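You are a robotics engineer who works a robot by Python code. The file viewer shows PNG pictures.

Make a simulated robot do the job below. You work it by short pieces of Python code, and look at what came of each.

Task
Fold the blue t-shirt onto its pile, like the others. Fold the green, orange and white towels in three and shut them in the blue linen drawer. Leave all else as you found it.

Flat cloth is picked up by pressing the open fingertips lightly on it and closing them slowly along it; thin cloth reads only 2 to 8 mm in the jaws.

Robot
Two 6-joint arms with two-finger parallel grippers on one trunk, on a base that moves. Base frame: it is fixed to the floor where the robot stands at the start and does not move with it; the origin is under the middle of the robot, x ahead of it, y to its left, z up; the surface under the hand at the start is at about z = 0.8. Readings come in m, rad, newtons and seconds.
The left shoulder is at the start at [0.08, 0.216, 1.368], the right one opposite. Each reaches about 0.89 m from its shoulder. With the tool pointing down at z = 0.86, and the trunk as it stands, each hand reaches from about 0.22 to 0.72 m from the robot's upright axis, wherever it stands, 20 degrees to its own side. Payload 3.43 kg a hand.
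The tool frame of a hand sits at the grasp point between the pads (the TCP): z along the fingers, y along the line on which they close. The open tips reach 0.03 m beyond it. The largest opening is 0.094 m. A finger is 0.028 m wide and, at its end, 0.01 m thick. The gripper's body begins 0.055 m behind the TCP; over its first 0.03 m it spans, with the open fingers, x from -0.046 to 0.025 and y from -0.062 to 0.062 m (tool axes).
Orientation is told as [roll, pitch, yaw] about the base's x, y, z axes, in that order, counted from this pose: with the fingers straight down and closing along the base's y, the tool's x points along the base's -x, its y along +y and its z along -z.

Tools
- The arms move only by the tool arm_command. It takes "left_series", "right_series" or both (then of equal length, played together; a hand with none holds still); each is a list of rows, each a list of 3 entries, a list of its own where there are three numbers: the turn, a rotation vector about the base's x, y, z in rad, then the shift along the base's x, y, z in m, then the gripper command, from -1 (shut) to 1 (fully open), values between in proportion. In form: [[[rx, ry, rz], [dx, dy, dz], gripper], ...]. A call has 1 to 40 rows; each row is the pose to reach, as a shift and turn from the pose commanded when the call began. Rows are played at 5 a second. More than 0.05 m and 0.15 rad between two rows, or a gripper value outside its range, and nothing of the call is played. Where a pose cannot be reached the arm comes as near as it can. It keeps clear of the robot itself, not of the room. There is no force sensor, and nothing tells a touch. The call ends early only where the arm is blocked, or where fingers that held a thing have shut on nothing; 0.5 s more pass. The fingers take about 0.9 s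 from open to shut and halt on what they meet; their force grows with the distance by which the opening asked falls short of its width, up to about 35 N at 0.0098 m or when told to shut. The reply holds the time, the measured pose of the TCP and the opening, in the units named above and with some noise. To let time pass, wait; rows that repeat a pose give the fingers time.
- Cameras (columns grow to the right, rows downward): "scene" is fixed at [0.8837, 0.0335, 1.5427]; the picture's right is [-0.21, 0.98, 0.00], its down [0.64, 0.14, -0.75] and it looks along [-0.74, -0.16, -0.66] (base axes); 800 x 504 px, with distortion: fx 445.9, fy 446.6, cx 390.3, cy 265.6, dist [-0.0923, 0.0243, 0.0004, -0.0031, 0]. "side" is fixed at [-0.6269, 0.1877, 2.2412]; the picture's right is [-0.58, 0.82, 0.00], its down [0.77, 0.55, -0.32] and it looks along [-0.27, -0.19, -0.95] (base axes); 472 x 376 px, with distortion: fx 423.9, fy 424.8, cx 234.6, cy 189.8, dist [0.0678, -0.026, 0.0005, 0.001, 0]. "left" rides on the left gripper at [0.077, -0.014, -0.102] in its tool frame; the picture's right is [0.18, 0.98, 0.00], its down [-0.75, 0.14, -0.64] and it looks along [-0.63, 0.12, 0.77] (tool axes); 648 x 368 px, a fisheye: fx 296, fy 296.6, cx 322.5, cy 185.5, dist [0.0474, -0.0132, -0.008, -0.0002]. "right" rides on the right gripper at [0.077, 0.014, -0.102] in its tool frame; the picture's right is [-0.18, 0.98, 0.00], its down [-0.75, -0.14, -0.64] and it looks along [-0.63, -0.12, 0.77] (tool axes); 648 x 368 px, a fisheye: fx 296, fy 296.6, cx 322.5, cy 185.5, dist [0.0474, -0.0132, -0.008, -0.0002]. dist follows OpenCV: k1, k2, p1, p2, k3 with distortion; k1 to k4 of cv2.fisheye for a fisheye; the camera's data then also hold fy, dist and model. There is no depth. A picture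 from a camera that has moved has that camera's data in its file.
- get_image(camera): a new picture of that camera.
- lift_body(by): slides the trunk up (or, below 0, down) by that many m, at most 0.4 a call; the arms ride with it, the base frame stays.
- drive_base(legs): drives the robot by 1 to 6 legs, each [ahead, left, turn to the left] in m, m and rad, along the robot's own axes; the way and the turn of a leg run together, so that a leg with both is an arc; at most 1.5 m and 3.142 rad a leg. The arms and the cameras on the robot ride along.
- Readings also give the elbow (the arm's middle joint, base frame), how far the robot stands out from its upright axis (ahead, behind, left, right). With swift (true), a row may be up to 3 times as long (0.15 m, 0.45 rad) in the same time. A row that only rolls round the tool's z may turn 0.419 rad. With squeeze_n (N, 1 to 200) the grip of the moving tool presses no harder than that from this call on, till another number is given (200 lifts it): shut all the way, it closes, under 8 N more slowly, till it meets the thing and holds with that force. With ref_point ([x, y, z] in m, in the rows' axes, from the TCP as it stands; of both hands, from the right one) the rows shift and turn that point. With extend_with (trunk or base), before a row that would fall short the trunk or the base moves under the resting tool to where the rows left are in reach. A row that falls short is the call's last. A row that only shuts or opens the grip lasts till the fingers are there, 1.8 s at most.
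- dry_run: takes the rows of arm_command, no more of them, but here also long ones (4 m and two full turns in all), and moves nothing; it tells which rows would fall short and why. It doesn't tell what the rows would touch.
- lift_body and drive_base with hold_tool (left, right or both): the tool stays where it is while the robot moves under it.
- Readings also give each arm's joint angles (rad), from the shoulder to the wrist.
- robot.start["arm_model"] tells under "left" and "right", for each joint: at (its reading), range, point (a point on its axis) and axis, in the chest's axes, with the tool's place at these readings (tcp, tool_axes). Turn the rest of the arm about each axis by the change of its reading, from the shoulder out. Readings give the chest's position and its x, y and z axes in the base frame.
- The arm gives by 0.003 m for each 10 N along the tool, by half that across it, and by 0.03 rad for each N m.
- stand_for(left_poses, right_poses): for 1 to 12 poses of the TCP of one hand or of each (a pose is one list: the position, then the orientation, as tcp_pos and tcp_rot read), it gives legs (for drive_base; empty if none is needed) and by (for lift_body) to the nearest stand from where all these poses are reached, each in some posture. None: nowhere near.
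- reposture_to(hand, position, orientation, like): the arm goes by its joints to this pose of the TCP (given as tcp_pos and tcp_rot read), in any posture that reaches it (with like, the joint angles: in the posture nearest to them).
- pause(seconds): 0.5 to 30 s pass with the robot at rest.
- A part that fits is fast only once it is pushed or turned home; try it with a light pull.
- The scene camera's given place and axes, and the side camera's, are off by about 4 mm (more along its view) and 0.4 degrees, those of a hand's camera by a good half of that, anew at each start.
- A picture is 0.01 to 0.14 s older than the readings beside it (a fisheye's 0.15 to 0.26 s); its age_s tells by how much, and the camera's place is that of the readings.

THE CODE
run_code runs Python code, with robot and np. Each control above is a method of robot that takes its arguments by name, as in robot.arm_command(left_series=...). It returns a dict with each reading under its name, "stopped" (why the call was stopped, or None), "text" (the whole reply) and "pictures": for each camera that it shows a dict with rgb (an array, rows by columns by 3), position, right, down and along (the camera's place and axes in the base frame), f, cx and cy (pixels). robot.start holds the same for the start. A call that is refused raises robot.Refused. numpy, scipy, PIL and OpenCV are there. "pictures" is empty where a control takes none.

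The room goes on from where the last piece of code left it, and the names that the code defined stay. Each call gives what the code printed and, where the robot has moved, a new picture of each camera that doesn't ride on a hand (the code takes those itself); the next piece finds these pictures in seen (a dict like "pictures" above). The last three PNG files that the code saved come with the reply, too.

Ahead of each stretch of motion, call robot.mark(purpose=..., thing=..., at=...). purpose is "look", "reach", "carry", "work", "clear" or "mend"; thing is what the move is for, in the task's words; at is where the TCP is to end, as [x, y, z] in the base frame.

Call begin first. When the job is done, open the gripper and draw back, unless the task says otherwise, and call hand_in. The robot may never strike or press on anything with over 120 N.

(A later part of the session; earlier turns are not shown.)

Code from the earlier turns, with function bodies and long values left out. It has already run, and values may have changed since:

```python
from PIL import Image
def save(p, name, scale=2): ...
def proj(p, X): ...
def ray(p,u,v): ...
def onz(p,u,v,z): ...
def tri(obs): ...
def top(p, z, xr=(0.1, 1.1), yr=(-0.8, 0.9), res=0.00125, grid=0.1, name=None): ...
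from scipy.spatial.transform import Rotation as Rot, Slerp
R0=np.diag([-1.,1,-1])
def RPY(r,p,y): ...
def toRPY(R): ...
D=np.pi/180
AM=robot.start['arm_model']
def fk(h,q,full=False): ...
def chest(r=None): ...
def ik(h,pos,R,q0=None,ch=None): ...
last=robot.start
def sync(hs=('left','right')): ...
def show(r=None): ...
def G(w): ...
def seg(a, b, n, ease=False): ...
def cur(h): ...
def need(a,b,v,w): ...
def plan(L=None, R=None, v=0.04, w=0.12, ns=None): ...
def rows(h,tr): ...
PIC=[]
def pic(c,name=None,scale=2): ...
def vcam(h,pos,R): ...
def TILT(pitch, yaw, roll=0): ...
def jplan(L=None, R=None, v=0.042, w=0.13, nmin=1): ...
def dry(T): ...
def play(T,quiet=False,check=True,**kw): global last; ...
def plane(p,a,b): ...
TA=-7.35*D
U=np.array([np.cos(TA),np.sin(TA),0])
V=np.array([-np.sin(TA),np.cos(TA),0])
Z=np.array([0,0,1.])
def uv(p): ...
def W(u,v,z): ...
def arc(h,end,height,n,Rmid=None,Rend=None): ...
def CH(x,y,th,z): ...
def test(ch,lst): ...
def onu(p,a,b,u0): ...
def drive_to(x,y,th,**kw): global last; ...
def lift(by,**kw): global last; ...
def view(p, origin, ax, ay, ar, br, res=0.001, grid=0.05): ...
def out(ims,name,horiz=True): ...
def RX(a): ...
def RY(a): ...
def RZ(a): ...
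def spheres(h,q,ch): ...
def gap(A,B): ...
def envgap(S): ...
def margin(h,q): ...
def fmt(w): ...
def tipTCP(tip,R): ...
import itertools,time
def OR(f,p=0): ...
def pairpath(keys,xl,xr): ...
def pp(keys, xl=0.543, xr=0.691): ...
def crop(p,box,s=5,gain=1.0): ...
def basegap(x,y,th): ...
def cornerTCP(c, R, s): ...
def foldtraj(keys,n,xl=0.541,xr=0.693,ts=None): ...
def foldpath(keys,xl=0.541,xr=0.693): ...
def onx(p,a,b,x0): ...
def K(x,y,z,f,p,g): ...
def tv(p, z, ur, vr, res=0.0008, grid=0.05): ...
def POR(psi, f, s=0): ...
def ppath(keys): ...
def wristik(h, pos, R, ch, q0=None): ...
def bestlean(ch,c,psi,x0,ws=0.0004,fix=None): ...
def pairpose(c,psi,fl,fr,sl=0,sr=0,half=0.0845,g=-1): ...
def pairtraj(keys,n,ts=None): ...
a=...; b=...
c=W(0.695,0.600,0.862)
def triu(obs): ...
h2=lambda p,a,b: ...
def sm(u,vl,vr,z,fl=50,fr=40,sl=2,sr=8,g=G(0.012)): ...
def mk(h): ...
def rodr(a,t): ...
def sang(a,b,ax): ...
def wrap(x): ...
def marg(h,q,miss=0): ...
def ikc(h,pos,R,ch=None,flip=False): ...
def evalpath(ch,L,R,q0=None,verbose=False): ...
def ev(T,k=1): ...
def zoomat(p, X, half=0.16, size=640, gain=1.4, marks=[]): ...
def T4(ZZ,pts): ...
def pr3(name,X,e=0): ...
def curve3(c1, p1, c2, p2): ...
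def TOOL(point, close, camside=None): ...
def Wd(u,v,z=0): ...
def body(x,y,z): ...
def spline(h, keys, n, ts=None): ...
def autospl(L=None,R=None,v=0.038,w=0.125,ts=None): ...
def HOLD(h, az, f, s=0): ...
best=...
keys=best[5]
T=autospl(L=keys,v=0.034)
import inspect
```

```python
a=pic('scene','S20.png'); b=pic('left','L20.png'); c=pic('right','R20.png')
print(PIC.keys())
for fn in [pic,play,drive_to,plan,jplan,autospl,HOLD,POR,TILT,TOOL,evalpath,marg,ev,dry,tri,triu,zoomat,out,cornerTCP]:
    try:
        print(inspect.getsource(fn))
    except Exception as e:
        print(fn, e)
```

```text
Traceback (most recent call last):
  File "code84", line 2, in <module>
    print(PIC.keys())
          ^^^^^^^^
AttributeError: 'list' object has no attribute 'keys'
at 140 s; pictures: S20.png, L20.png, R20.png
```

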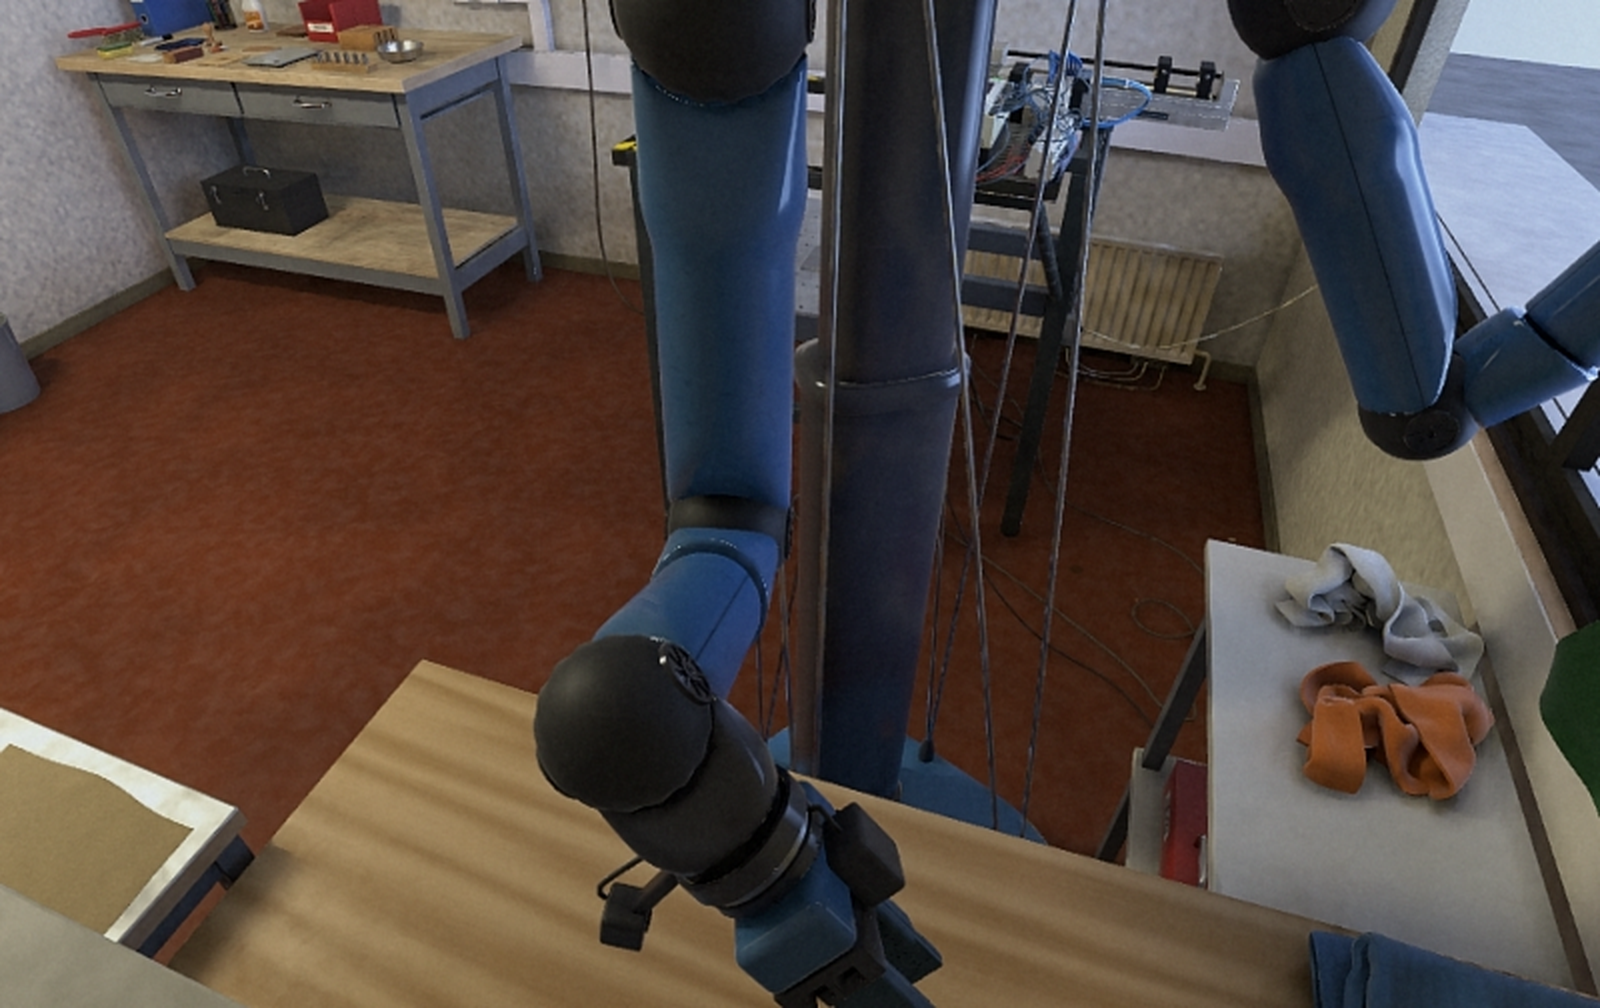

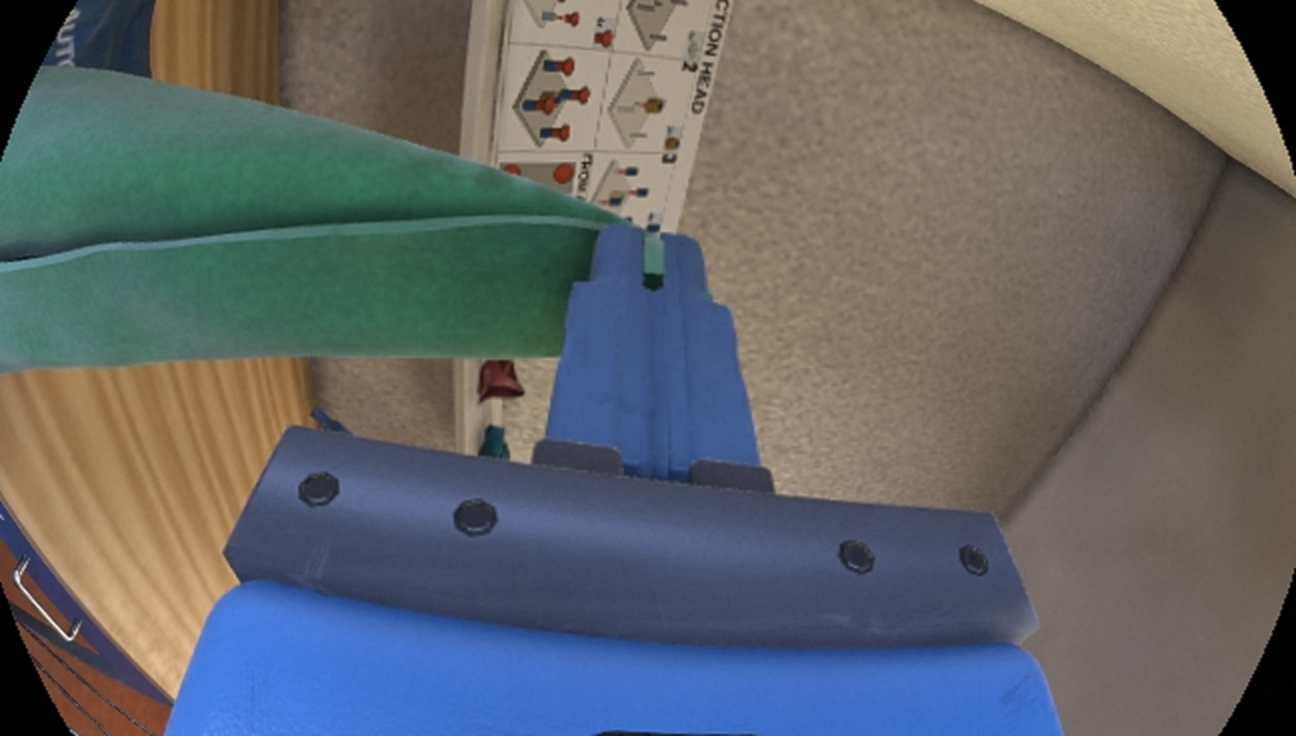

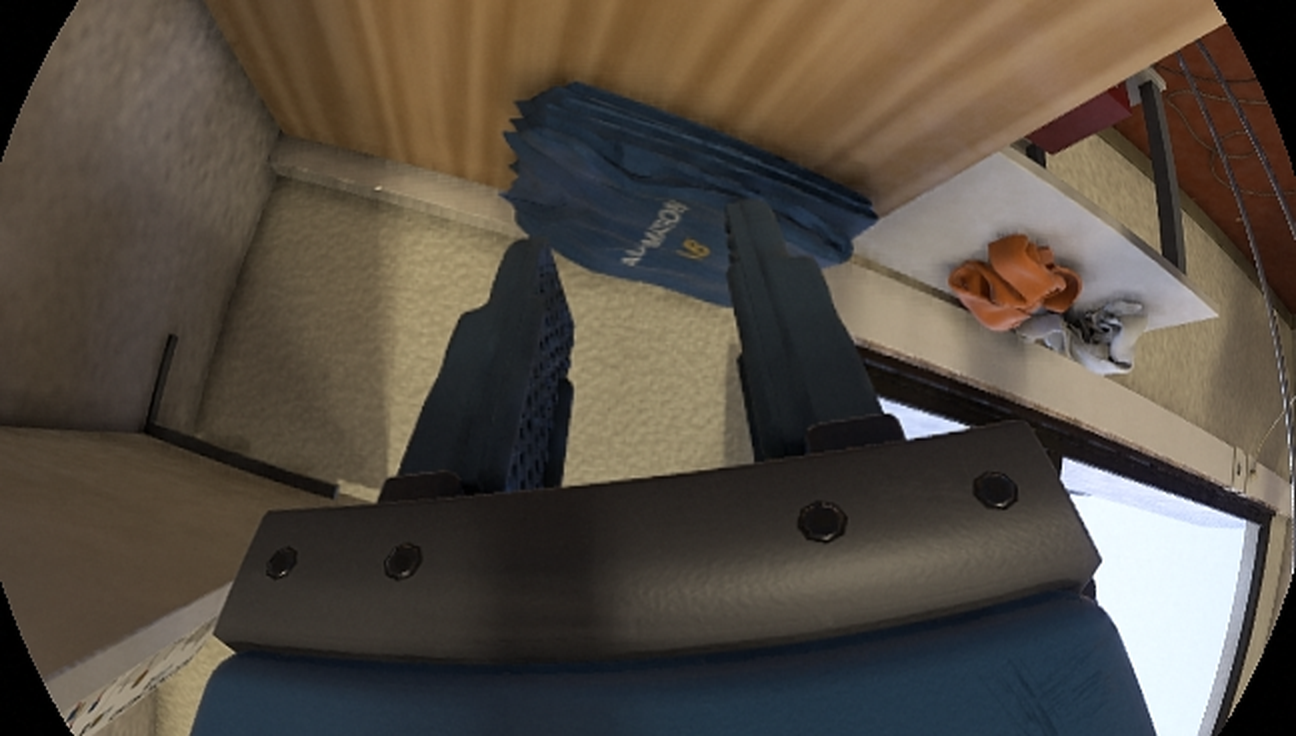

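```python
for z in np.arange(0.8,1.43,0.1):
    X=W(0.32,0.62,z)
    print(round(z,2), np.round(2*np.array(proj(a,X))), np.round(2*np.array(proj(c,X))), np.round(2*np.array(proj(b,X))))
print(type(PIC),len(PIC))
import dis
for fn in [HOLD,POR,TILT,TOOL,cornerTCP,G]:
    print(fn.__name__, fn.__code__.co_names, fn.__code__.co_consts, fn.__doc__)
print(np.round(HOLD('left',-5*D,88*D),2)); print(np.round(cur('left')[1],2)); print(cur('left'))
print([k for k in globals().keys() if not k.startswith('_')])
```

```text
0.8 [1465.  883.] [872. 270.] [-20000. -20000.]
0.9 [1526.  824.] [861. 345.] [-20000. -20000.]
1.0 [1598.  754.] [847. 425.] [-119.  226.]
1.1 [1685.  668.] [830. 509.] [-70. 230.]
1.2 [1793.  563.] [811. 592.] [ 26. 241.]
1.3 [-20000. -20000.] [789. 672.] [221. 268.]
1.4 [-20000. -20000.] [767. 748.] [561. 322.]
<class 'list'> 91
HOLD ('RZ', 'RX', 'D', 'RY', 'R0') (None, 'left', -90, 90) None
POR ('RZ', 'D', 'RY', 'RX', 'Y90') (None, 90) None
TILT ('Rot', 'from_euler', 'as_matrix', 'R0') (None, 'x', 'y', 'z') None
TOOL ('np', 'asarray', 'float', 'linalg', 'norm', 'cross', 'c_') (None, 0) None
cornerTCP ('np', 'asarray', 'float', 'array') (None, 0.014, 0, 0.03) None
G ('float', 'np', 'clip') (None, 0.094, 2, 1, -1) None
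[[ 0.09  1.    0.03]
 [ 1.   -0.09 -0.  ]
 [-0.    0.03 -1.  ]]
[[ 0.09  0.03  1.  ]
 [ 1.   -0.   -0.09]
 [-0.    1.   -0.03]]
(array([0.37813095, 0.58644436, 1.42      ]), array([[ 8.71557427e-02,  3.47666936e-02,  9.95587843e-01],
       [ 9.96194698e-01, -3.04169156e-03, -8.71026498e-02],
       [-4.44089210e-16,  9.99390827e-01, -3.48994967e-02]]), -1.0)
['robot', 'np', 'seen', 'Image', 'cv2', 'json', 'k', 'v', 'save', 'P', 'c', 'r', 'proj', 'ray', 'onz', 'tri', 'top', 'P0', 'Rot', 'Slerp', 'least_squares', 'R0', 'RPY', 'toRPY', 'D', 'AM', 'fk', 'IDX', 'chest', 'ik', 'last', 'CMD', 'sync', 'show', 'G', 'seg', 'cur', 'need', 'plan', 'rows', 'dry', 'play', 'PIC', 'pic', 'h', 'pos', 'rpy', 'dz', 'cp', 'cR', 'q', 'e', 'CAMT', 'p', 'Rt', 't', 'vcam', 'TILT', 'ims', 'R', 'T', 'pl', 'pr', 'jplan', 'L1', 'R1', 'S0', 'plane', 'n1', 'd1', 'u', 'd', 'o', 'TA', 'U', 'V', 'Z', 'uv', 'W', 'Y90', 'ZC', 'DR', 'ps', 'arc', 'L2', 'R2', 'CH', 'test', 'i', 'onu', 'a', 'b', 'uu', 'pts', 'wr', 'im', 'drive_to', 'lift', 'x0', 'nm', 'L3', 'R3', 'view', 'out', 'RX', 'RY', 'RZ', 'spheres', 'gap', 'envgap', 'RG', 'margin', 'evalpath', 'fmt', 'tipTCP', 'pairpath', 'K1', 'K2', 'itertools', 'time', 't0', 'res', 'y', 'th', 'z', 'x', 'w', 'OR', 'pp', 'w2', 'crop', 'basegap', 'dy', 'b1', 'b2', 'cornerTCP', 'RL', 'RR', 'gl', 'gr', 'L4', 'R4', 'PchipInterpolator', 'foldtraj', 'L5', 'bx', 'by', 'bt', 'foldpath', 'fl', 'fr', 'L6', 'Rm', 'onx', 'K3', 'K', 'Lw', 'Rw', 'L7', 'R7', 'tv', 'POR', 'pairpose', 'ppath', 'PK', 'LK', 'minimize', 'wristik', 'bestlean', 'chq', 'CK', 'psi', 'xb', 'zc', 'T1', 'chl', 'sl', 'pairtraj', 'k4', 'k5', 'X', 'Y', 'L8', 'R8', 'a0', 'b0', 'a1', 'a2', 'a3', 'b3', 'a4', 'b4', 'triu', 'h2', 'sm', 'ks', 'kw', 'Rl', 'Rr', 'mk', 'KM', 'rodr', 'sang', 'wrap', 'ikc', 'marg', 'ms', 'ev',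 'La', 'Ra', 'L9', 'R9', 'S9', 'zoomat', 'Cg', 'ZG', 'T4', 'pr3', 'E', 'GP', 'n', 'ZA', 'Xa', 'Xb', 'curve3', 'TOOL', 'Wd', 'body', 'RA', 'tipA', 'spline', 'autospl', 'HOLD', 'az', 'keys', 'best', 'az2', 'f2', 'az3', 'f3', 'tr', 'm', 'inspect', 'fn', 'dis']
at 140 s; pictures: none, as the robot has not moved
```

```python
for px in [(1540,720),(1600,830),(1560,640),(1598,625)]:
    print(px,[ (z,tuple(np.round(uv(onz(a,px[0]/2,px[1]/2,z)),3))) for z in (0.85,0.9,0.95,1.0,1.05)])
for s in np.linspace(0,1,5):
    p=W(0.165+(0.08-0.165)*s,0.05+0.01*s,0); print(s,basegap(p[0],p[1],0.529+(TA-0.529)*s))
print(np.round(HOLD('left',-5*D,88),2)); print(np.round(HOLD('right',0,88),2)); print(np.round(HOLD('right',0,45,20),2))
for h in ('left','right'):
    print(h,[np.round(j['range'],2).tolist() for j in AM[h]['joints']] if 'joints' in AM[h] else AM[h].keys())
print(last.keys())
print({k:last[k] for k in last if k not in('text','pictures')})
im=crop(a,(740,290,800,430),s=6,gain=2.0); print(type(im))
out([im],'c.png')
```

```text
(1540, 720) [(0.85, (np.float64(0.139), np.float64(0.704))), (0.9, (np.float64(0.192), np.float64(0.664))), (0.95, (np.float64(0.245), np.float64(0.624))), (1.0, (np.float64(0.298), np.float64(0.583))), (1.05, (np.float64(0.351), np.float64(0.543)))]
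(1600, 830) [(0.85, (np.float64(0.263), np.float64(0.724))), (0.9, (np.float64(0.307), np.float64(0.682))), (0.95, (np.float64(0.351), np.float64(0.641))), (1.0, (np.float64(0.395), np.float64(0.599))), (1.05, (np.float64(0.439), np.float64(0.557)))]
(1560, 640) [(0.85, (np.float64(0.007), np.float64(0.76))), (0.9, (np.float64(0.069), np.float64(0.716))), (0.95, (np.float64(0.132), np.float64(0.672))), (1.0, (np.float64(0.194), np.float64(0.627))), (1.05, (np.float64(0.257), np.float64(0.583)))]
(1598, 625) [(0.85, (np.float64(-0.034), np.float64(0.813))), (0.9, (np.float64(0.031), np.float64(0.765))), (0.95, (np.float64(0.096), np.float64(0.717))), (1.0, (np.float64(0.162), np.float64(0.668))), (1.05, (np.float64(0.227), np.float64(0.62)))]
0.0 {'leg': 0.225, 'cart': 0.032, 'cable': 0.044}
0.25 {'leg': 0.206, 'cart': 0.029, 'cable': 0.069}
0.5 {'leg': 0.195, 'cart': 0.032, 'cable': 0.099}
0.75 {'leg': 0.195, 'cart': 0.041, 'cable': 0.132}
1.0 {'leg': 0.208, 'cart': 0.054, 'cable': 0.17}
[[ 0.09  0.03  1.  ]
 [ 1.   -0.   -0.09]
 [-0.    1.   -0.03]]
[[-0.   -0.03  1.  ]
 [-1.    0.    0.  ]
 [-0.   -1.   -0.03]]
[[-0.   -0.71  0.71]
 [-0.94  0.24  0.24]
 [-0.34 -0.66 -0.66]]
left dict_keys(['at', 'range', 'point', 'axis', 'slides', 'tcp', 'tool_axes'])
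right dict_keys(['at', 'range', 'point', 'axis', 'slides', 'tcp', 'tool_axes'])
dict_keys(['stopped', 'text', 'time', 'left_tcp_pos', 'left_tcp_rot', 'left_grip_width', 'left_joint angles', 'left_elbow', 'right_tcp_pos', 'right_tcp_rot', 'right_grip_width', 'right_joint angles', 'right_elbow', "left joints allow a turn about the tool's z of", 'trunk travel left (down, up)', 'robot x, y, heading', 'stands out', 'chest position', 'chest axes', 'pictures'])
{'stopped': None, 'time': 135.9, 'left_tcp_pos': [0.3776, 0.587, 1.4199], 'left_tcp_rot': [1.538, -0.005, -1.658], 'left_grip_width': 0.0027, 'left_joint angles': [0.918, 0.459, 0.0, 2.278, 1.525, -1.588, -1.969], 'left_elbow': [0.154, 0.447, 1.15], 'right_tcp_pos': [0.688, 0.0538, 1.0802], 'right_tcp_rot': [-0.438, -0.611, 2.101], 'right_grip_width': 0.0406, 'right_joint angles': [0.419, -0.012, 0.0, 2.143, 0.731, -1.819, -1.548], 'right_elbow': [0.38, -0.114, 1.095], "left joints allow a turn about the tool's z of": [0.873, -4.887], 'trunk travel left (down, up)': [-0.79, 0.05], 'robot x, y, heading': [0.1698, 0.0264, 0.529], 'stands out': [0.5, 0.39, 0.56, 0.41], 'chest position': [0.17, 0.0285, 1.4579], 'chest axes': [[0.8634, 0.5045, -0.0003], [-0.5045, 0.8634, -0.0002], [0.0002, 0.0003, 1.0]]}
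<class 'numpy.ndarray'>
at 140 s; pictures: c.png
```

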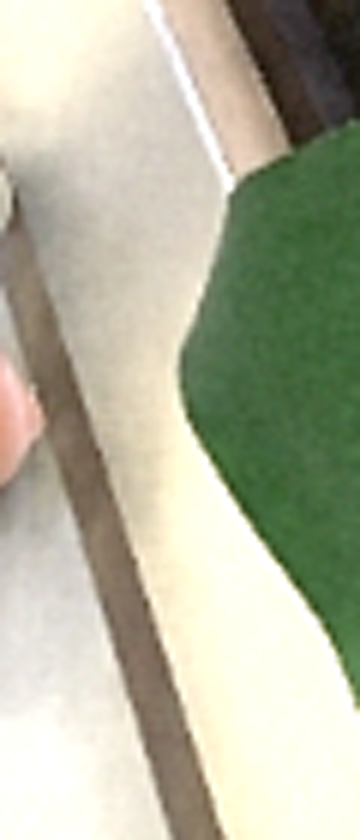

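```python
T=jplan(L=(cur('left')[0]+Z*0.05,cur('left')[1],-1))
print(type(T),T.keys(),{k:(type(T[k]),len(T[k]) if T[k] is not None else None) for k in T})
print(T['left'][0])
print(AM['left']['range'],AM['right']['range'])
print(CH(0.1,0.0,0.0,1.4))
print(body(0.5,0,1), W(0.165+0.5*np.cos(0.657),0.05+0.5*np.sin(0.657),1))
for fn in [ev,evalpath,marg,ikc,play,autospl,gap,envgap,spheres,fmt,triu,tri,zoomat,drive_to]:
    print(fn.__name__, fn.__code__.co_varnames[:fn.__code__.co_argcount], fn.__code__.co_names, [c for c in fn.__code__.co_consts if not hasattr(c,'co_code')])
print(ev(T))
```

```text
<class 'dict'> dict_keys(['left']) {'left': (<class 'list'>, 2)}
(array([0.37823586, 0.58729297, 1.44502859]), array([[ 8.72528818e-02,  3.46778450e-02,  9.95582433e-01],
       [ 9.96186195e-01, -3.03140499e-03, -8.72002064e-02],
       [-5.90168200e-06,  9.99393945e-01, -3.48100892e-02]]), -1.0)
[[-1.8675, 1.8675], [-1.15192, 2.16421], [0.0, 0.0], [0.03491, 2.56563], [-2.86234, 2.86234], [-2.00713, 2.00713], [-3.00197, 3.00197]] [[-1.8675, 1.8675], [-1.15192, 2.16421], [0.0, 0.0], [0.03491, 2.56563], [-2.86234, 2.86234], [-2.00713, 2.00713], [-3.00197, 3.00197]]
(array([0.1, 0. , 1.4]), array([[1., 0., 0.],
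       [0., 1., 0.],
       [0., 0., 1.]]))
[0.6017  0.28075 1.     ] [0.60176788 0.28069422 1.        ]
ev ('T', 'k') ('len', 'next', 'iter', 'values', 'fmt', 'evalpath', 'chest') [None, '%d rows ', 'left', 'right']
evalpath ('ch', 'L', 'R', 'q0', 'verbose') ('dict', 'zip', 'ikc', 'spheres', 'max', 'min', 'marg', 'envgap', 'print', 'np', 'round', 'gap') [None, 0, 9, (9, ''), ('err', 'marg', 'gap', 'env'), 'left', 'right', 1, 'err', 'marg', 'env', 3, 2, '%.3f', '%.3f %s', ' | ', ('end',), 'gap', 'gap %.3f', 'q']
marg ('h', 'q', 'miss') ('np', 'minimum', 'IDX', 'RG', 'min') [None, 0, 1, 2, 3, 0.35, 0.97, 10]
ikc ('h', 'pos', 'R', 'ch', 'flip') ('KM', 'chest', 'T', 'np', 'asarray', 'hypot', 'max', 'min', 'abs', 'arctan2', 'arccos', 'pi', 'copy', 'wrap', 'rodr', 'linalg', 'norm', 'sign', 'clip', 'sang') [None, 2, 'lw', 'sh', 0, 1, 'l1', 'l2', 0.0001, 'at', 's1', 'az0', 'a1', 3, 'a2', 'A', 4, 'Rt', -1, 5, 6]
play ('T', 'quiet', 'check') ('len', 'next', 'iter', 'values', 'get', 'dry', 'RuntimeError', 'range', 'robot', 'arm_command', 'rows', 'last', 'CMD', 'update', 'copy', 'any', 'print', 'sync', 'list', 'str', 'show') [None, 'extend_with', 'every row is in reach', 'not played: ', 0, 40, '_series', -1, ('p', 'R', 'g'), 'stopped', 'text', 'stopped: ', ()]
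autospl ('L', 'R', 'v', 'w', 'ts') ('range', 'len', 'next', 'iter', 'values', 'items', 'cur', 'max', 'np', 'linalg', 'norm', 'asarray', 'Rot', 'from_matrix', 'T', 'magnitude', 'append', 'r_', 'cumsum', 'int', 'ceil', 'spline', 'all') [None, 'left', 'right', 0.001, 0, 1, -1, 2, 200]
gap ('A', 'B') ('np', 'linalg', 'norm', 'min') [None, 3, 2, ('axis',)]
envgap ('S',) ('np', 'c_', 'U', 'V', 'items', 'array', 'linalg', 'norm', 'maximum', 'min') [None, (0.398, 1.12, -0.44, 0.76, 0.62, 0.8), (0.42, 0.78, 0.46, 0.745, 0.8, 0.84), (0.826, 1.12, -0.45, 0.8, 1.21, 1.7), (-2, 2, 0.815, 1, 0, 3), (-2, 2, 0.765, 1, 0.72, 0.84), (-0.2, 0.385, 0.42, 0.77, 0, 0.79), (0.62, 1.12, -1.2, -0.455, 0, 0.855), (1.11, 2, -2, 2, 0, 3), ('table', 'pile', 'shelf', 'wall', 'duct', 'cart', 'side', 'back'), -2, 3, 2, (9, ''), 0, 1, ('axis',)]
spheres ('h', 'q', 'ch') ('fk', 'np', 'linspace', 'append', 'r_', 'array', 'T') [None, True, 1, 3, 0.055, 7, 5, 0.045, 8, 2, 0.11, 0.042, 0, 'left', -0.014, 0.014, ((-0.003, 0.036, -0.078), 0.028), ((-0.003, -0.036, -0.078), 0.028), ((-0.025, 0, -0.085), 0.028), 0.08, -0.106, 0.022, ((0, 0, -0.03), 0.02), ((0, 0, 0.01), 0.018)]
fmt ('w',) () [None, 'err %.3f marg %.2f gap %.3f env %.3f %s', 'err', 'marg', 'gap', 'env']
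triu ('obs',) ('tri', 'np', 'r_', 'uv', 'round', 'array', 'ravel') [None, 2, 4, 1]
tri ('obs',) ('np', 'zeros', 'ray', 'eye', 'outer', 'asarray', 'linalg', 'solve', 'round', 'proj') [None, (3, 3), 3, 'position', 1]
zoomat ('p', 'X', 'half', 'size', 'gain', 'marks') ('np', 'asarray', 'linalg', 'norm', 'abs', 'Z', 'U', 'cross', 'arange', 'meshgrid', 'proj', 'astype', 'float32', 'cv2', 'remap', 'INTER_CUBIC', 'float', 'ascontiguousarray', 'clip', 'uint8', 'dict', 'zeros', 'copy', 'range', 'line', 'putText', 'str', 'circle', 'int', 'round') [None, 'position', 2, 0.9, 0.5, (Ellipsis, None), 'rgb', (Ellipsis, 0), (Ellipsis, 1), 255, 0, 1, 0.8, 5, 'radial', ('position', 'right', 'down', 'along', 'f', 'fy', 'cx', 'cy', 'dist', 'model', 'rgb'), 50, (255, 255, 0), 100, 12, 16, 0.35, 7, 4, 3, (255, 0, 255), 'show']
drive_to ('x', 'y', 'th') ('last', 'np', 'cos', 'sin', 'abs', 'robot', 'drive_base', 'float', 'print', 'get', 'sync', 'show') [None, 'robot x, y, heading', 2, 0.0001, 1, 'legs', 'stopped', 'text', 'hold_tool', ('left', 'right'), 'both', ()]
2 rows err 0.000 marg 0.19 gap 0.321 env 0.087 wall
at 140 s; pictures: none, as the robot has not moved
```

```python
def HP(h,pitch,toe=0,inner=False,yaw=0):
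    z0=np.sin(pitch*D)*U-np.cos(pitch*D)*Z; inw=-V if h=='left' else V
    z=np.cos(toe*D)*z0+np.sin(toe*D)*inw
    x=(-inw*np.cos(toe*D)+z0*np.sin(toe*D))*(-1 if inner else 1)
    R=np.c_[x,np.cross(z,x),z]
    return Rot.from_rotvec(Z*yaw*D).as_matrix()@R
def CHu(u,v,z,dth=0):
    p=W(u,v,0); return CH(p[0],p[1],TA+dth*D,z)
def tab(h,ch,poses):
    for nm,p,R in poses:
        q,miss=ikc(h,p,R,ch); q2,m2=ikc(h,p,R,ch,True)
        e=envgap(spheres(h,q,ch))
        print('  %-8s'%nm,np.round(q,2),'miss %.3f marg %.2f env %.3f %s'%(miss,marg(h,q,miss),e[0],e[1]),'| flip',np.round(q2[4:],2),'%.2f'%marg(h,q2,m2))
vc=0.18
SEQ=[('spread',0.52,1.30,85),('lay0',0.45,1.22,80),('far',0.75,0.98,50),('back',0.53,0.835,60),('over',0.36,0.81,72),('top',0.53,0.98,30),('end',0.70,0.85,-20)]
ch=CHu(0.08,0.06,1.40)
for h,inner,toe in [('left',False,10),('right',False,10),('right',True,10),('right',False,35)]:
    print(h,inner,toe); sg=1 if h=='left' else -1
    tab(h,ch,[(n,W(u,vc+sg*0.15,z),HP(h,p,toe,inner)) for n,u,z,p in SEQ])
print('grasp B')
for zc,zb in [(1.458,1.17),(1.458,1.05)]:
  ch=CHu(0.08,0.06,zc)
  for az in (0,30,60,90):
    d=Wd(np.cos(az*D),np.sin(az*D),0)
    for up in (1,-1):
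        x=Z*up; R=np.c_[x,np.cross(d,x),d]
        tab('right',ch,[('%d %d'%(az,up),W(0.60,0.14,zb),R)])
```

```text
left False 10
  spread   [ 0.51 -0.02  0.    2.78  0.7  -1.36 -1.8 ] miss 0.000 marg -0.21 env 0.224 cart | flip [-2.44  1.36  1.34] -0.21
  lay0     [ 0.78 -0.45  0.    2.8   0.99 -1.28 -2.19] miss 0.000 marg -0.23 env 0.298 cart | flip [-2.15  1.28  0.95] -0.23
  far      [ 0.2   0.26  0.    1.58  0.38 -1.04 -1.91] miss 0.000 marg 0.97 env 0.161 shelf | flip [-2.76  1.04  1.23] 0.10
  back     [ 0.43 -0.34  0.    1.67  1.02 -0.65 -2.73] miss 0.000 marg 0.27 env 0.014 table | flip [-2.12  0.65  0.41] 0.74
  over     [ 1.48 -0.55  0.    1.56  1.26 -1.48  2.64] miss 0.000 marg 0.36 env 0.013 cart | flip [-1.88  1.48 -0.5 ] 0.39
  top      [ 0.32 -0.14  0.    2.2   0.33 -1.61 -1.85] miss 0.000 marg 0.36 env 0.192 pile | flip [-2.81  1.61  1.29] 0.05
  end      [ 0.15  0.92  0.    0.25  0.12 -1.55 -1.71] miss 0.030 marg -0.40 env 0.097 table | flip [-3.02  1.55  1.43] -0.45
right False 10
  spread   [-0.76  0.06  0.    2.67 -0.6  -1.32 -1.33] miss 0.000 marg -0.11 env 0.255 table | flip [2.54 1.32 1.81] -0.11
  lay0     [-1.02 -0.27  0.    2.69 -0.89 -1.26 -0.99] miss 0.000 marg -0.13 env 0.308 table | flip [2.26 1.26 2.15] -0.13
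  far      [-0.33  0.3   0.    1.52 -0.1  -0.95 -1.3 ] miss 0.000 marg 0.64 env 0.161 shelf | flip [3.04 0.95 1.84] -0.18
  back     [-0.65 -0.26  0.    1.61 -0.88 -0.52 -0.42] miss 0.000 marg 0.32 env 0.014 table | flip [2.26 0.52 2.72] 0.28
  over     [-1.52 -0.42  0.    1.5  -1.4  -1.22  0.48] miss 0.000 marg -0.55 env 0.093 table | flip [ 1.75  1.22 -2.67] -0.55
  top      [-0.51 -0.07  0.    2.14 -0.09 -1.52 -1.13] miss 0.000 marg 0.43 env 0.201 table | flip [3.05 1.52 2.01] -0.19
  end      [-0.24  0.93  0.    0.25  0.25 -1.49 -1.36] miss 0.040 marg -0.50 env 0.102 table | flip [-2.89  1.49  1.78] -0.50
right True 10
  spread   [-0.76  0.06  0.    2.67 -0.6  -1.32  1.81] miss 0.000 marg -0.11 env 0.255 table | flip [ 2.54  1.32 -1.33] -0.11
  lay0     [-1.02 -0.27  0.    2.69 -0.89 -1.26  2.15] miss 0.000 marg -0.13 env 0.308 table | flip [ 2.26  1.26 -0.99] -0.13
  far      [-0.33  0.3   0.    1.52 -0.1  -0.95  1.84] miss 0.000 marg 0.64 env 0.162 shelf | flip [ 3.04  0.95 -1.3 ] -0.18
  back     [-0.65 -0.26  0.    1.61 -0.88 -0.52  2.72] miss 0.000 marg 0.28 env 0.014 table | flip [ 2.26  0.52 -0.42] 0.32
  over     [-1.52 -0.42  0.    1.5  -1.4  -1.22 -2.67] miss 0.000 marg -0.55 env 0.090 table | flip [1.75 1.22 0.48] -0.55
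  top      [-0.51 -0.07  0.    2.14 -0.09 -1.52  2.01] miss 0.000 marg 0.43 env 0.200 table | flip [ 3.05  1.52 -1.13] -0.19
  end      [-0.24  0.93  0.    0.25  0.25 -1.49  1.78] miss 0.040 marg -0.50 env 0.101 table | flip [-2.89  1.49 -1.36] -0.50
right False 35
  spread   [-0.34  0.02  0.    2.71  0.29 -1.25 -1.64] miss 0.000 marg -0.15 env 0.255 table | flip [-2.85  1.25  1.51] -0.15
  lay0     [-0.5  -0.41  0.    2.76  0.15 -0.93 -1.58] miss 0.000 marg -0.19 env 0.365 table | flip [-2.99  0.93  1.56] -0.19
  far      [-0.15  0.32  0.    1.44  0.64 -0.93 -1.88] miss 0.000 marg 0.82 env 0.163 shelf | flip [-2.51  0.93  1.26] 0.36
  back     [-0.29 -0.27  0.    1.56  1.13 -0.39 -2.51] miss 0.000 marg 0.49 env 0.009 table | flip [-2.02  0.39  0.63] 0.68
  over     [-1.03 -0.56  0.    1.52 -2.25 -0.5   1.03] miss 0.000 marg -0.06 env 0.060 table | flip [ 0.9   0.5  -2.11] -0.06
  top      [-0.23 -0.14  0.    2.11  0.49 -1.36 -1.46] miss 0.000 marg 0.46 env 0.186 table | flip [-2.65  1.36  1.68] 0.22
  end      [-0.11  0.87  0.    0.25  0.65 -1.43 -1.54] miss 0.034 marg -0.44 env 0.090 table | flip [-2.49  1.43  1.6 ] -0.44
grasp B
  0 1      [-0.9   0.08  0.    1.83 -1.31 -0.94 -1.99] miss 0.000 marg 0.07 env 0.279 shelf | flip [1.83 0.94 1.15] 0.07
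  0 -1     [-0.9   0.08  0.    1.83 -1.31 -0.94  1.15] miss 0.000 marg 0.07 env 0.268 table | flip [ 1.83  0.94 -1.99] 0.07
  30 1     [-0.63 -0.06  0.    1.99 -0.31 -0.37 -2.85] miss 0.000 marg 0.15 env 0.251 shelf | flip [2.83 0.37 0.29] 0.03
  30 -1    [-0.63 -0.06  0.    1.99 -0.31 -0.37  0.29] miss 0.000 marg 0.34 env 0.250 shelf | flip [ 2.83  0.37 -2.85] 0.03
  60 1     [-0.34  0.03  0.    1.89  1.2  -0.78  2.08] miss 0.000 marg 0.63 env 0.210 shelf | flip [-1.95  0.78 -1.07] 0.63
  60 -1    [-0.34  0.03  0.    1.89  1.2  -0.78 -1.07] miss 0.000 marg 0.63 env 0.209 shelf | flip [-1.95  0.78  2.08] 0.63
  90 1     [-0.2   0.27  0.    1.57  1.51 -1.38  1.85] miss 0.000 marg 0.63 env 0.167 shelf | flip [-1.63  1.38 -1.29] 0.63
  90 -1    [-0.2   0.27  0.    1.57  1.51 -1.38 -1.29] miss 0.000 marg 0.63 env 0.166 shelf | flip [-1.63  1.38  1.85] 0.63
  0 1      [-0.9   0.07  0.    1.46 -1.6  -0.9  -1.52] miss 0.000 marg 0.07 env 0.197 table | flip [1.54 0.9  1.62] 0.07
  0 -1     [-0.9   0.07  0.    1.46 -1.6  -0.9   1.62] miss 0.000 marg 0.07 env 0.148 table | flip [ 1.54  0.9  -1.52] 0.07
  30 1     [-0.63 -0.08  0.    1.62 -1.77 -0.11 -1.37] miss 0.000 marg 0.34 env 0.197 table | flip [1.37 0.11 1.77] 0.34
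  30 -1    [-0.63 -0.08  0.    1.62 -1.77 -0.11  1.77] miss 0.000 marg 0.34 env 0.148 table | flip [ 1.37  0.11 -1.37] 0.34
  60 1     [-0.34  0.01  0.    1.53  1.6  -0.71  1.53] miss 0.000 marg 0.63 env 0.197 table | flip [-1.54  0.71 -1.62] 0.63
  60 -1    [-0.34  0.01  0.    1.53  1.6  -0.71 -1.62] miss 0.000 marg 0.63 env 0.148 table | flip [-1.54  0.71  1.53] 0.63
  90 1     [-0.2   0.29  0.    1.18  1.59 -1.37  1.46] miss 0.000 marg 0.64 env 0.197 table | flip [-1.55  1.37 -1.68] 0.64
  90 -1    [-0.2   0.29  0.    1.18  1.59 -1.37 -1.68] miss 0.000 marg 0.64 env 0.148 table | flip [-1.55  1.37  1.46] 0.64
at 140 s; pictures: none, as the robot has not moved
```

```python
th0=last['robot x, y, heading'][2]
def Rdir(d,x):
    d=np.asarray(d,float); d=d/np.linalg.norm(d); x=np.asarray(x,float); x=x-d*(x@d); x/=np.linalg.norm(x); return np.c_[x,np.cross(d,x),d]
def hdir(az,el=0): return np.array([np.cos(az)*np.cos(el*D),np.sin(az)*np.cos(el*D),np.sin(el*D)])
for bx_,by_,zz,azr,f in [(0.56,0.16,1.47,10,88),(0.57,0.16,1.47,5,92),(0.58,0.16,1.47,10,95)]:
    tab('left',chest(),[('L',body(bx_,by_,zz),HOLD('left',th0+azr*D,f))]); print(uv(body(bx_,by_,zz)))
for az in (35,50,65):
    d=hdir(th0+az*D)
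    p=body(0.58,0.13,1.15)-0.20*d
    tab('right',chest(),[('R%d'%az,p,Rdir(d,-Z))]); print(uv(p))
pl_=body(0.57,0.16,1.47); d=hdir(th0+55*D); pr_=body(0.58,0.13,1.12)-0.20*d
T=autospl(L=[(W(0.36,0.59,1.46),HOLD('left',5*D,90),-1),(pl_,HOLD('left',th0+5*D,92),-1)],R=[((cur('right')[0]+pr_)/2,Slerp([0,1],Rot.from_matrix([cur('right')[1],Rdir(d,-Z)]))(0.5).as_matrix(),G(0.05)),(pr_,Rdir(d,-Z),G(0.06))])
print(ev(T)); print(evalpath(chest(),T['left'],T['right'],verbose=True)['marg']); print(dry(T))
```

```text
L        [-0.32  0.54  0.    2.48 -0.49 -1.5  -1.51] miss 0.000 marg 0.08 env 0.299 wall | flip [2.65 1.5  1.63] 0.08
[0.5106 0.5187]
  L        [-0.25  0.49  0.    2.47 -0.35 -1.37 -1.51] miss 0.000 marg 0.09 env 0.281 wall | flip [2.8  1.37 1.63] 0.07
[0.5185 0.5249]
  L        [-0.3   0.48  0.    2.42 -0.49 -1.27 -1.45] miss 0.000 marg 0.15 env 0.285 wall | flip [2.65 1.27 1.69] 0.15
[0.5265 0.531 ]
  R35      [-0.59 -0.42  0.    2.23  0.08 -0.24 -0.08] miss 0.000 marg 0.34 env 0.248 table | flip [-3.06  0.24  3.06] -0.19
[0.4852 0.3163]
  R50      [-0.15 -0.3   0.    2.14  1.28 -0.77 -1.18] miss 0.000 marg 0.42 env 0.235 shelf | flip [-1.86  0.77  1.96] 0.42
[0.5366 0.3074]
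  R65      [ 0.06 -0.06  0.    1.92  1.46 -1.22 -1.26] miss 0.000 marg 0.64 env 0.157 shelf | flip [-1.68  1.22  1.88] 0.64
[0.5886 0.3121]
9 rows err 0.000 marg -0.07 gap 0.186 env 0.100 wall
left [0.385 0.577 1.433] [ 0.89  0.46  0.    2.34  1.46 -1.56 -1.91] 0.000 0.100 wall | right [0.676 0.076 1.085] [ 0.39 -0.04  0.    2.14  0.82 -1.76 -1.47] 0.000 0.118 shelf | gap 0.321
left [0.397 0.566 1.444] [ 0.85  0.47  0.    2.4   1.38 -1.54 -1.84] 0.000 0.114 wall | right [0.664 0.098 1.09 ] [ 0.36 -0.07  0.    2.14  0.9  -1.68 -1.41] 0.000 0.127 shelf | gap 0.321
left [0.412 0.554 1.453] [ 0.78  0.48  0.    2.45  1.28 -1.52 -1.77] 0.000 0.129 wall | right [0.652 0.12  1.095] [ 0.32 -0.11  0.    2.13  0.97 -1.59 -1.36] 0.000 0.138 shelf | gap 0.321
left [0.429 0.541 1.459] [ 0.7   0.47  0.    2.51  1.16 -1.51 -1.72] 0.000 0.145 wall | right [0.641 0.14  1.099] [ 0.28 -0.14  0.    2.12  1.05 -1.49 -1.32] 0.000 0.151 shelf | gap 0.321
left [0.45  0.527 1.463] [ 0.58  0.46  0.    2.58  0.93 -1.5  -1.66] 0.000 0.168 wall | right [0.63  0.16  1.104] [ 0.23 -0.17  0.    2.11  1.11 -1.39 -1.29] 0.000 0.165 shelf | gap 0.321
left [0.476 0.511 1.466] [ 0.4   0.45  0.    2.63  0.64 -1.51 -1.61] 0.000 0.195 wall | right [0.619 0.18  1.108] [ 0.17 -0.19  0.    2.09  1.18 -1.28 -1.28] 0.000 0.180 shelf | gap 0.321
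left [0.507 0.494 1.468] [ 0.17  0.45  0.    2.63  0.31 -1.5  -1.59] 0.000 0.222 wall | right [0.608 0.198 1.112] [ 0.1  -0.22  0.    2.06  1.25 -1.16 -1.28] 0.000 0.193 shelf | gap 0.303
left [0.543 0.475 1.469] [-0.05  0.47  0.    2.58 -0.03 -1.45 -1.57] 0.000 0.251 wall | right [0.598 0.217 1.116] [ 0.03 -0.23  0.    2.03  1.33 -1.04 -1.3 ] 0.000 0.207 shelf | gap 0.242
left [0.581 0.454 1.47 ] [-0.25  0.49  0.    2.47 -0.35 -1.37 -1.51] 0.000 0.281 wall | right [0.589 0.234 1.12 ] [-0.05 -0.24  0.    2.    1.43 -0.92 -1.34] 0.000 0.218 table | gap 0.186
-0.06763613396053136
left hand would fall short: row 5, 6, 7, 8, 9 (row 5: joint 3 at its end (1 is at the shoulder); short by 0.005 m and 0.017 rad; another posture of the arm reaches the last pose; with extend_with the robot looks for a place from which the rows are in reach)
at 140 s; pictures: scene, side
```

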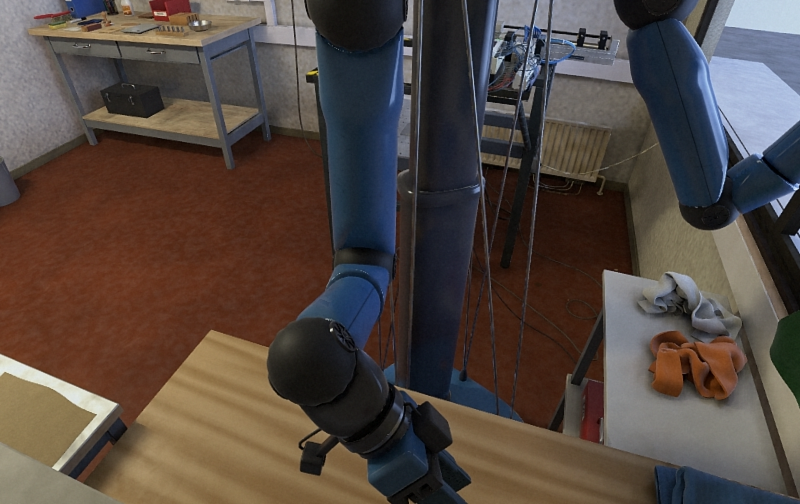

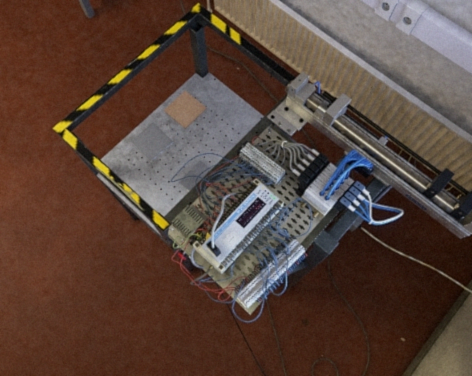

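```python
for px in [(1012,535),(1255,365),(1210,385),(640,315),(1100,860)]:
    print(px,np.round(uv(onz(a,px[0]/2,px[1]/2,0.0)),3))
sd=seen['side']
for z in (0.0,0.7,0.9):
    print(z,[np.round(uv(onz(sd,*px,z)),2).tolist() for px in [(55,128),(198,6),(165,225),(88,15),(290,75),(470,235)]])
for s in np.linspace(0,1,6):
    ub=0.165+(-0.09-0.165)*s; vb=0.05+0.01*s; th=0.529+(TA-0.529)*s
    p=W(ub,vb,0); an=0.686+th-TA
    print(round(s,1),basegap(p[0],p[1],th),np.round([ub+0.597*np.cos(an),vb+0.597*np.sin(an)],3))
im=tv(a,0.0,(-1.3,0.3),(-0.9,0.9),res=0.002,grid=0.1)
out([im],'c.png')
```

```text
(1012, 535) [-0.992  0.144]
(1255, 365) [-2.189  0.84 ]
(1210, 385) [-1.987  0.679]
(640, 315) [-1.78  -1.328]
(1100, 860) [-0.112  0.443]
0.0 [[-0.79, -1.44], [-1.98, -1.44], [-0.81, -0.56], [-1.45, -1.9], [-1.99, -0.67], [-1.87, 0.67]]
0.7 [[-0.74, -0.96], [-1.56, -0.96], [-0.76, -0.35], [-1.2, -1.27], [-1.57, -0.42], [-1.49, 0.5]]
0.9 [[-0.73, -0.82], [-1.44, -0.82], [-0.74, -0.29], [-1.12, -1.1], [-1.45, -0.36], [-1.38, 0.45]]
0.0 {'leg': 0.225, 'cart': 0.032, 'cable': 0.044} [0.3   0.632]
0.2 {'leg': 0.218, 'cart': 0.029, 'cable': 0.098} [0.324 0.611]
0.4 {'leg': 0.226, 'cart': 0.031, 'cable': 0.154} [0.344 0.581]
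0.6 {'leg': 0.249, 'cart': 0.035, 'cable': 0.214} [0.36  0.541]
0.8 {'leg': 0.286, 'cart': 0.043, 'cable': 0.276} [0.369 0.493]
1.0 {'leg': 0.335, 'cart': 0.054, 'cable': 0.34} [0.372 0.438]
at 140 s; pictures: c.png
```

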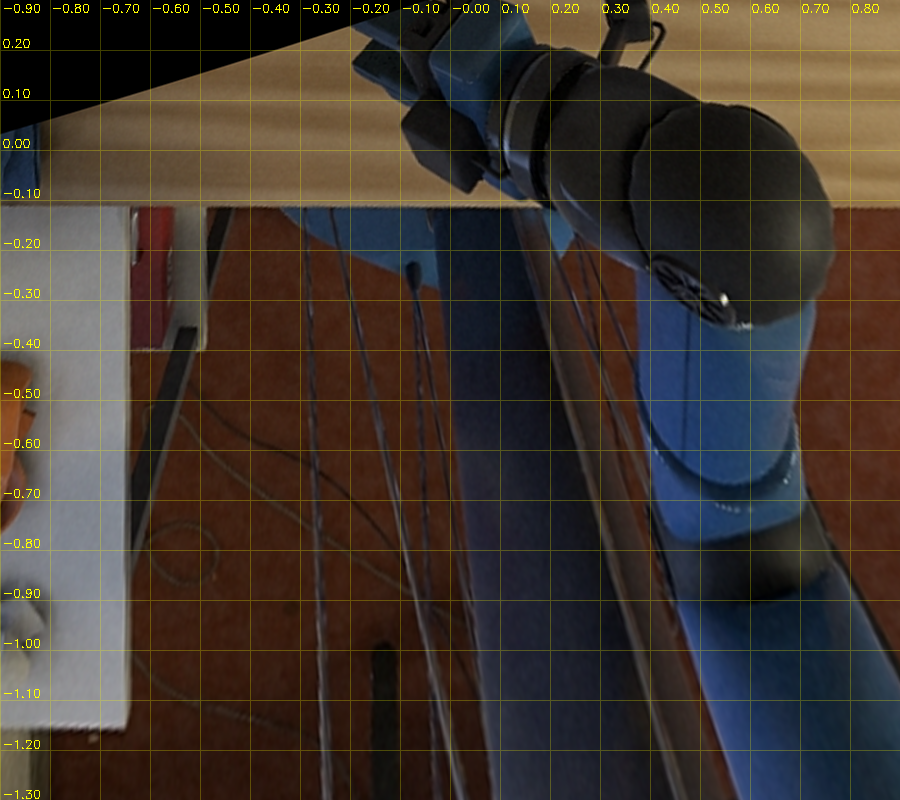

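```python
p=W(-0.08,0.05,0)
robot.mark(purpose='carry',thing='green towel',at=W(0.38,0.43,1.42).tolist())
drive_to(p[0],p[1],TA)
a=pic('scene','s.png'); b=pic('left','l.png'); c=pic('right','r.png')
print(uv(cur('left')[0]),uv(cur('right')[0]))
```

```text
t 142.5 stopped None base [-0.0711, 0.0594, -0.126] chest z 1.4579
  left [0.4297, 0.3758, 1.421] [  88.3   -0.2 -132.8] w 0.0027 q [0.918, 0.459, 0.0, 2.278, 1.525, -1.587, -1.97] err [0. 0. 0.]
  right [0.3485, -0.2359, 1.0816] [-25.3 -35.1  82.7] w 0.0406 q [0.419, -0.014, 0.0, 2.143, 0.733, -1.819, -1.548] err [0. 0. 0.]
[0.3781 0.4277] [ 0.3758 -0.1894]
at 145 s; pictures: scene, side, s.png, l.png, r.png
```

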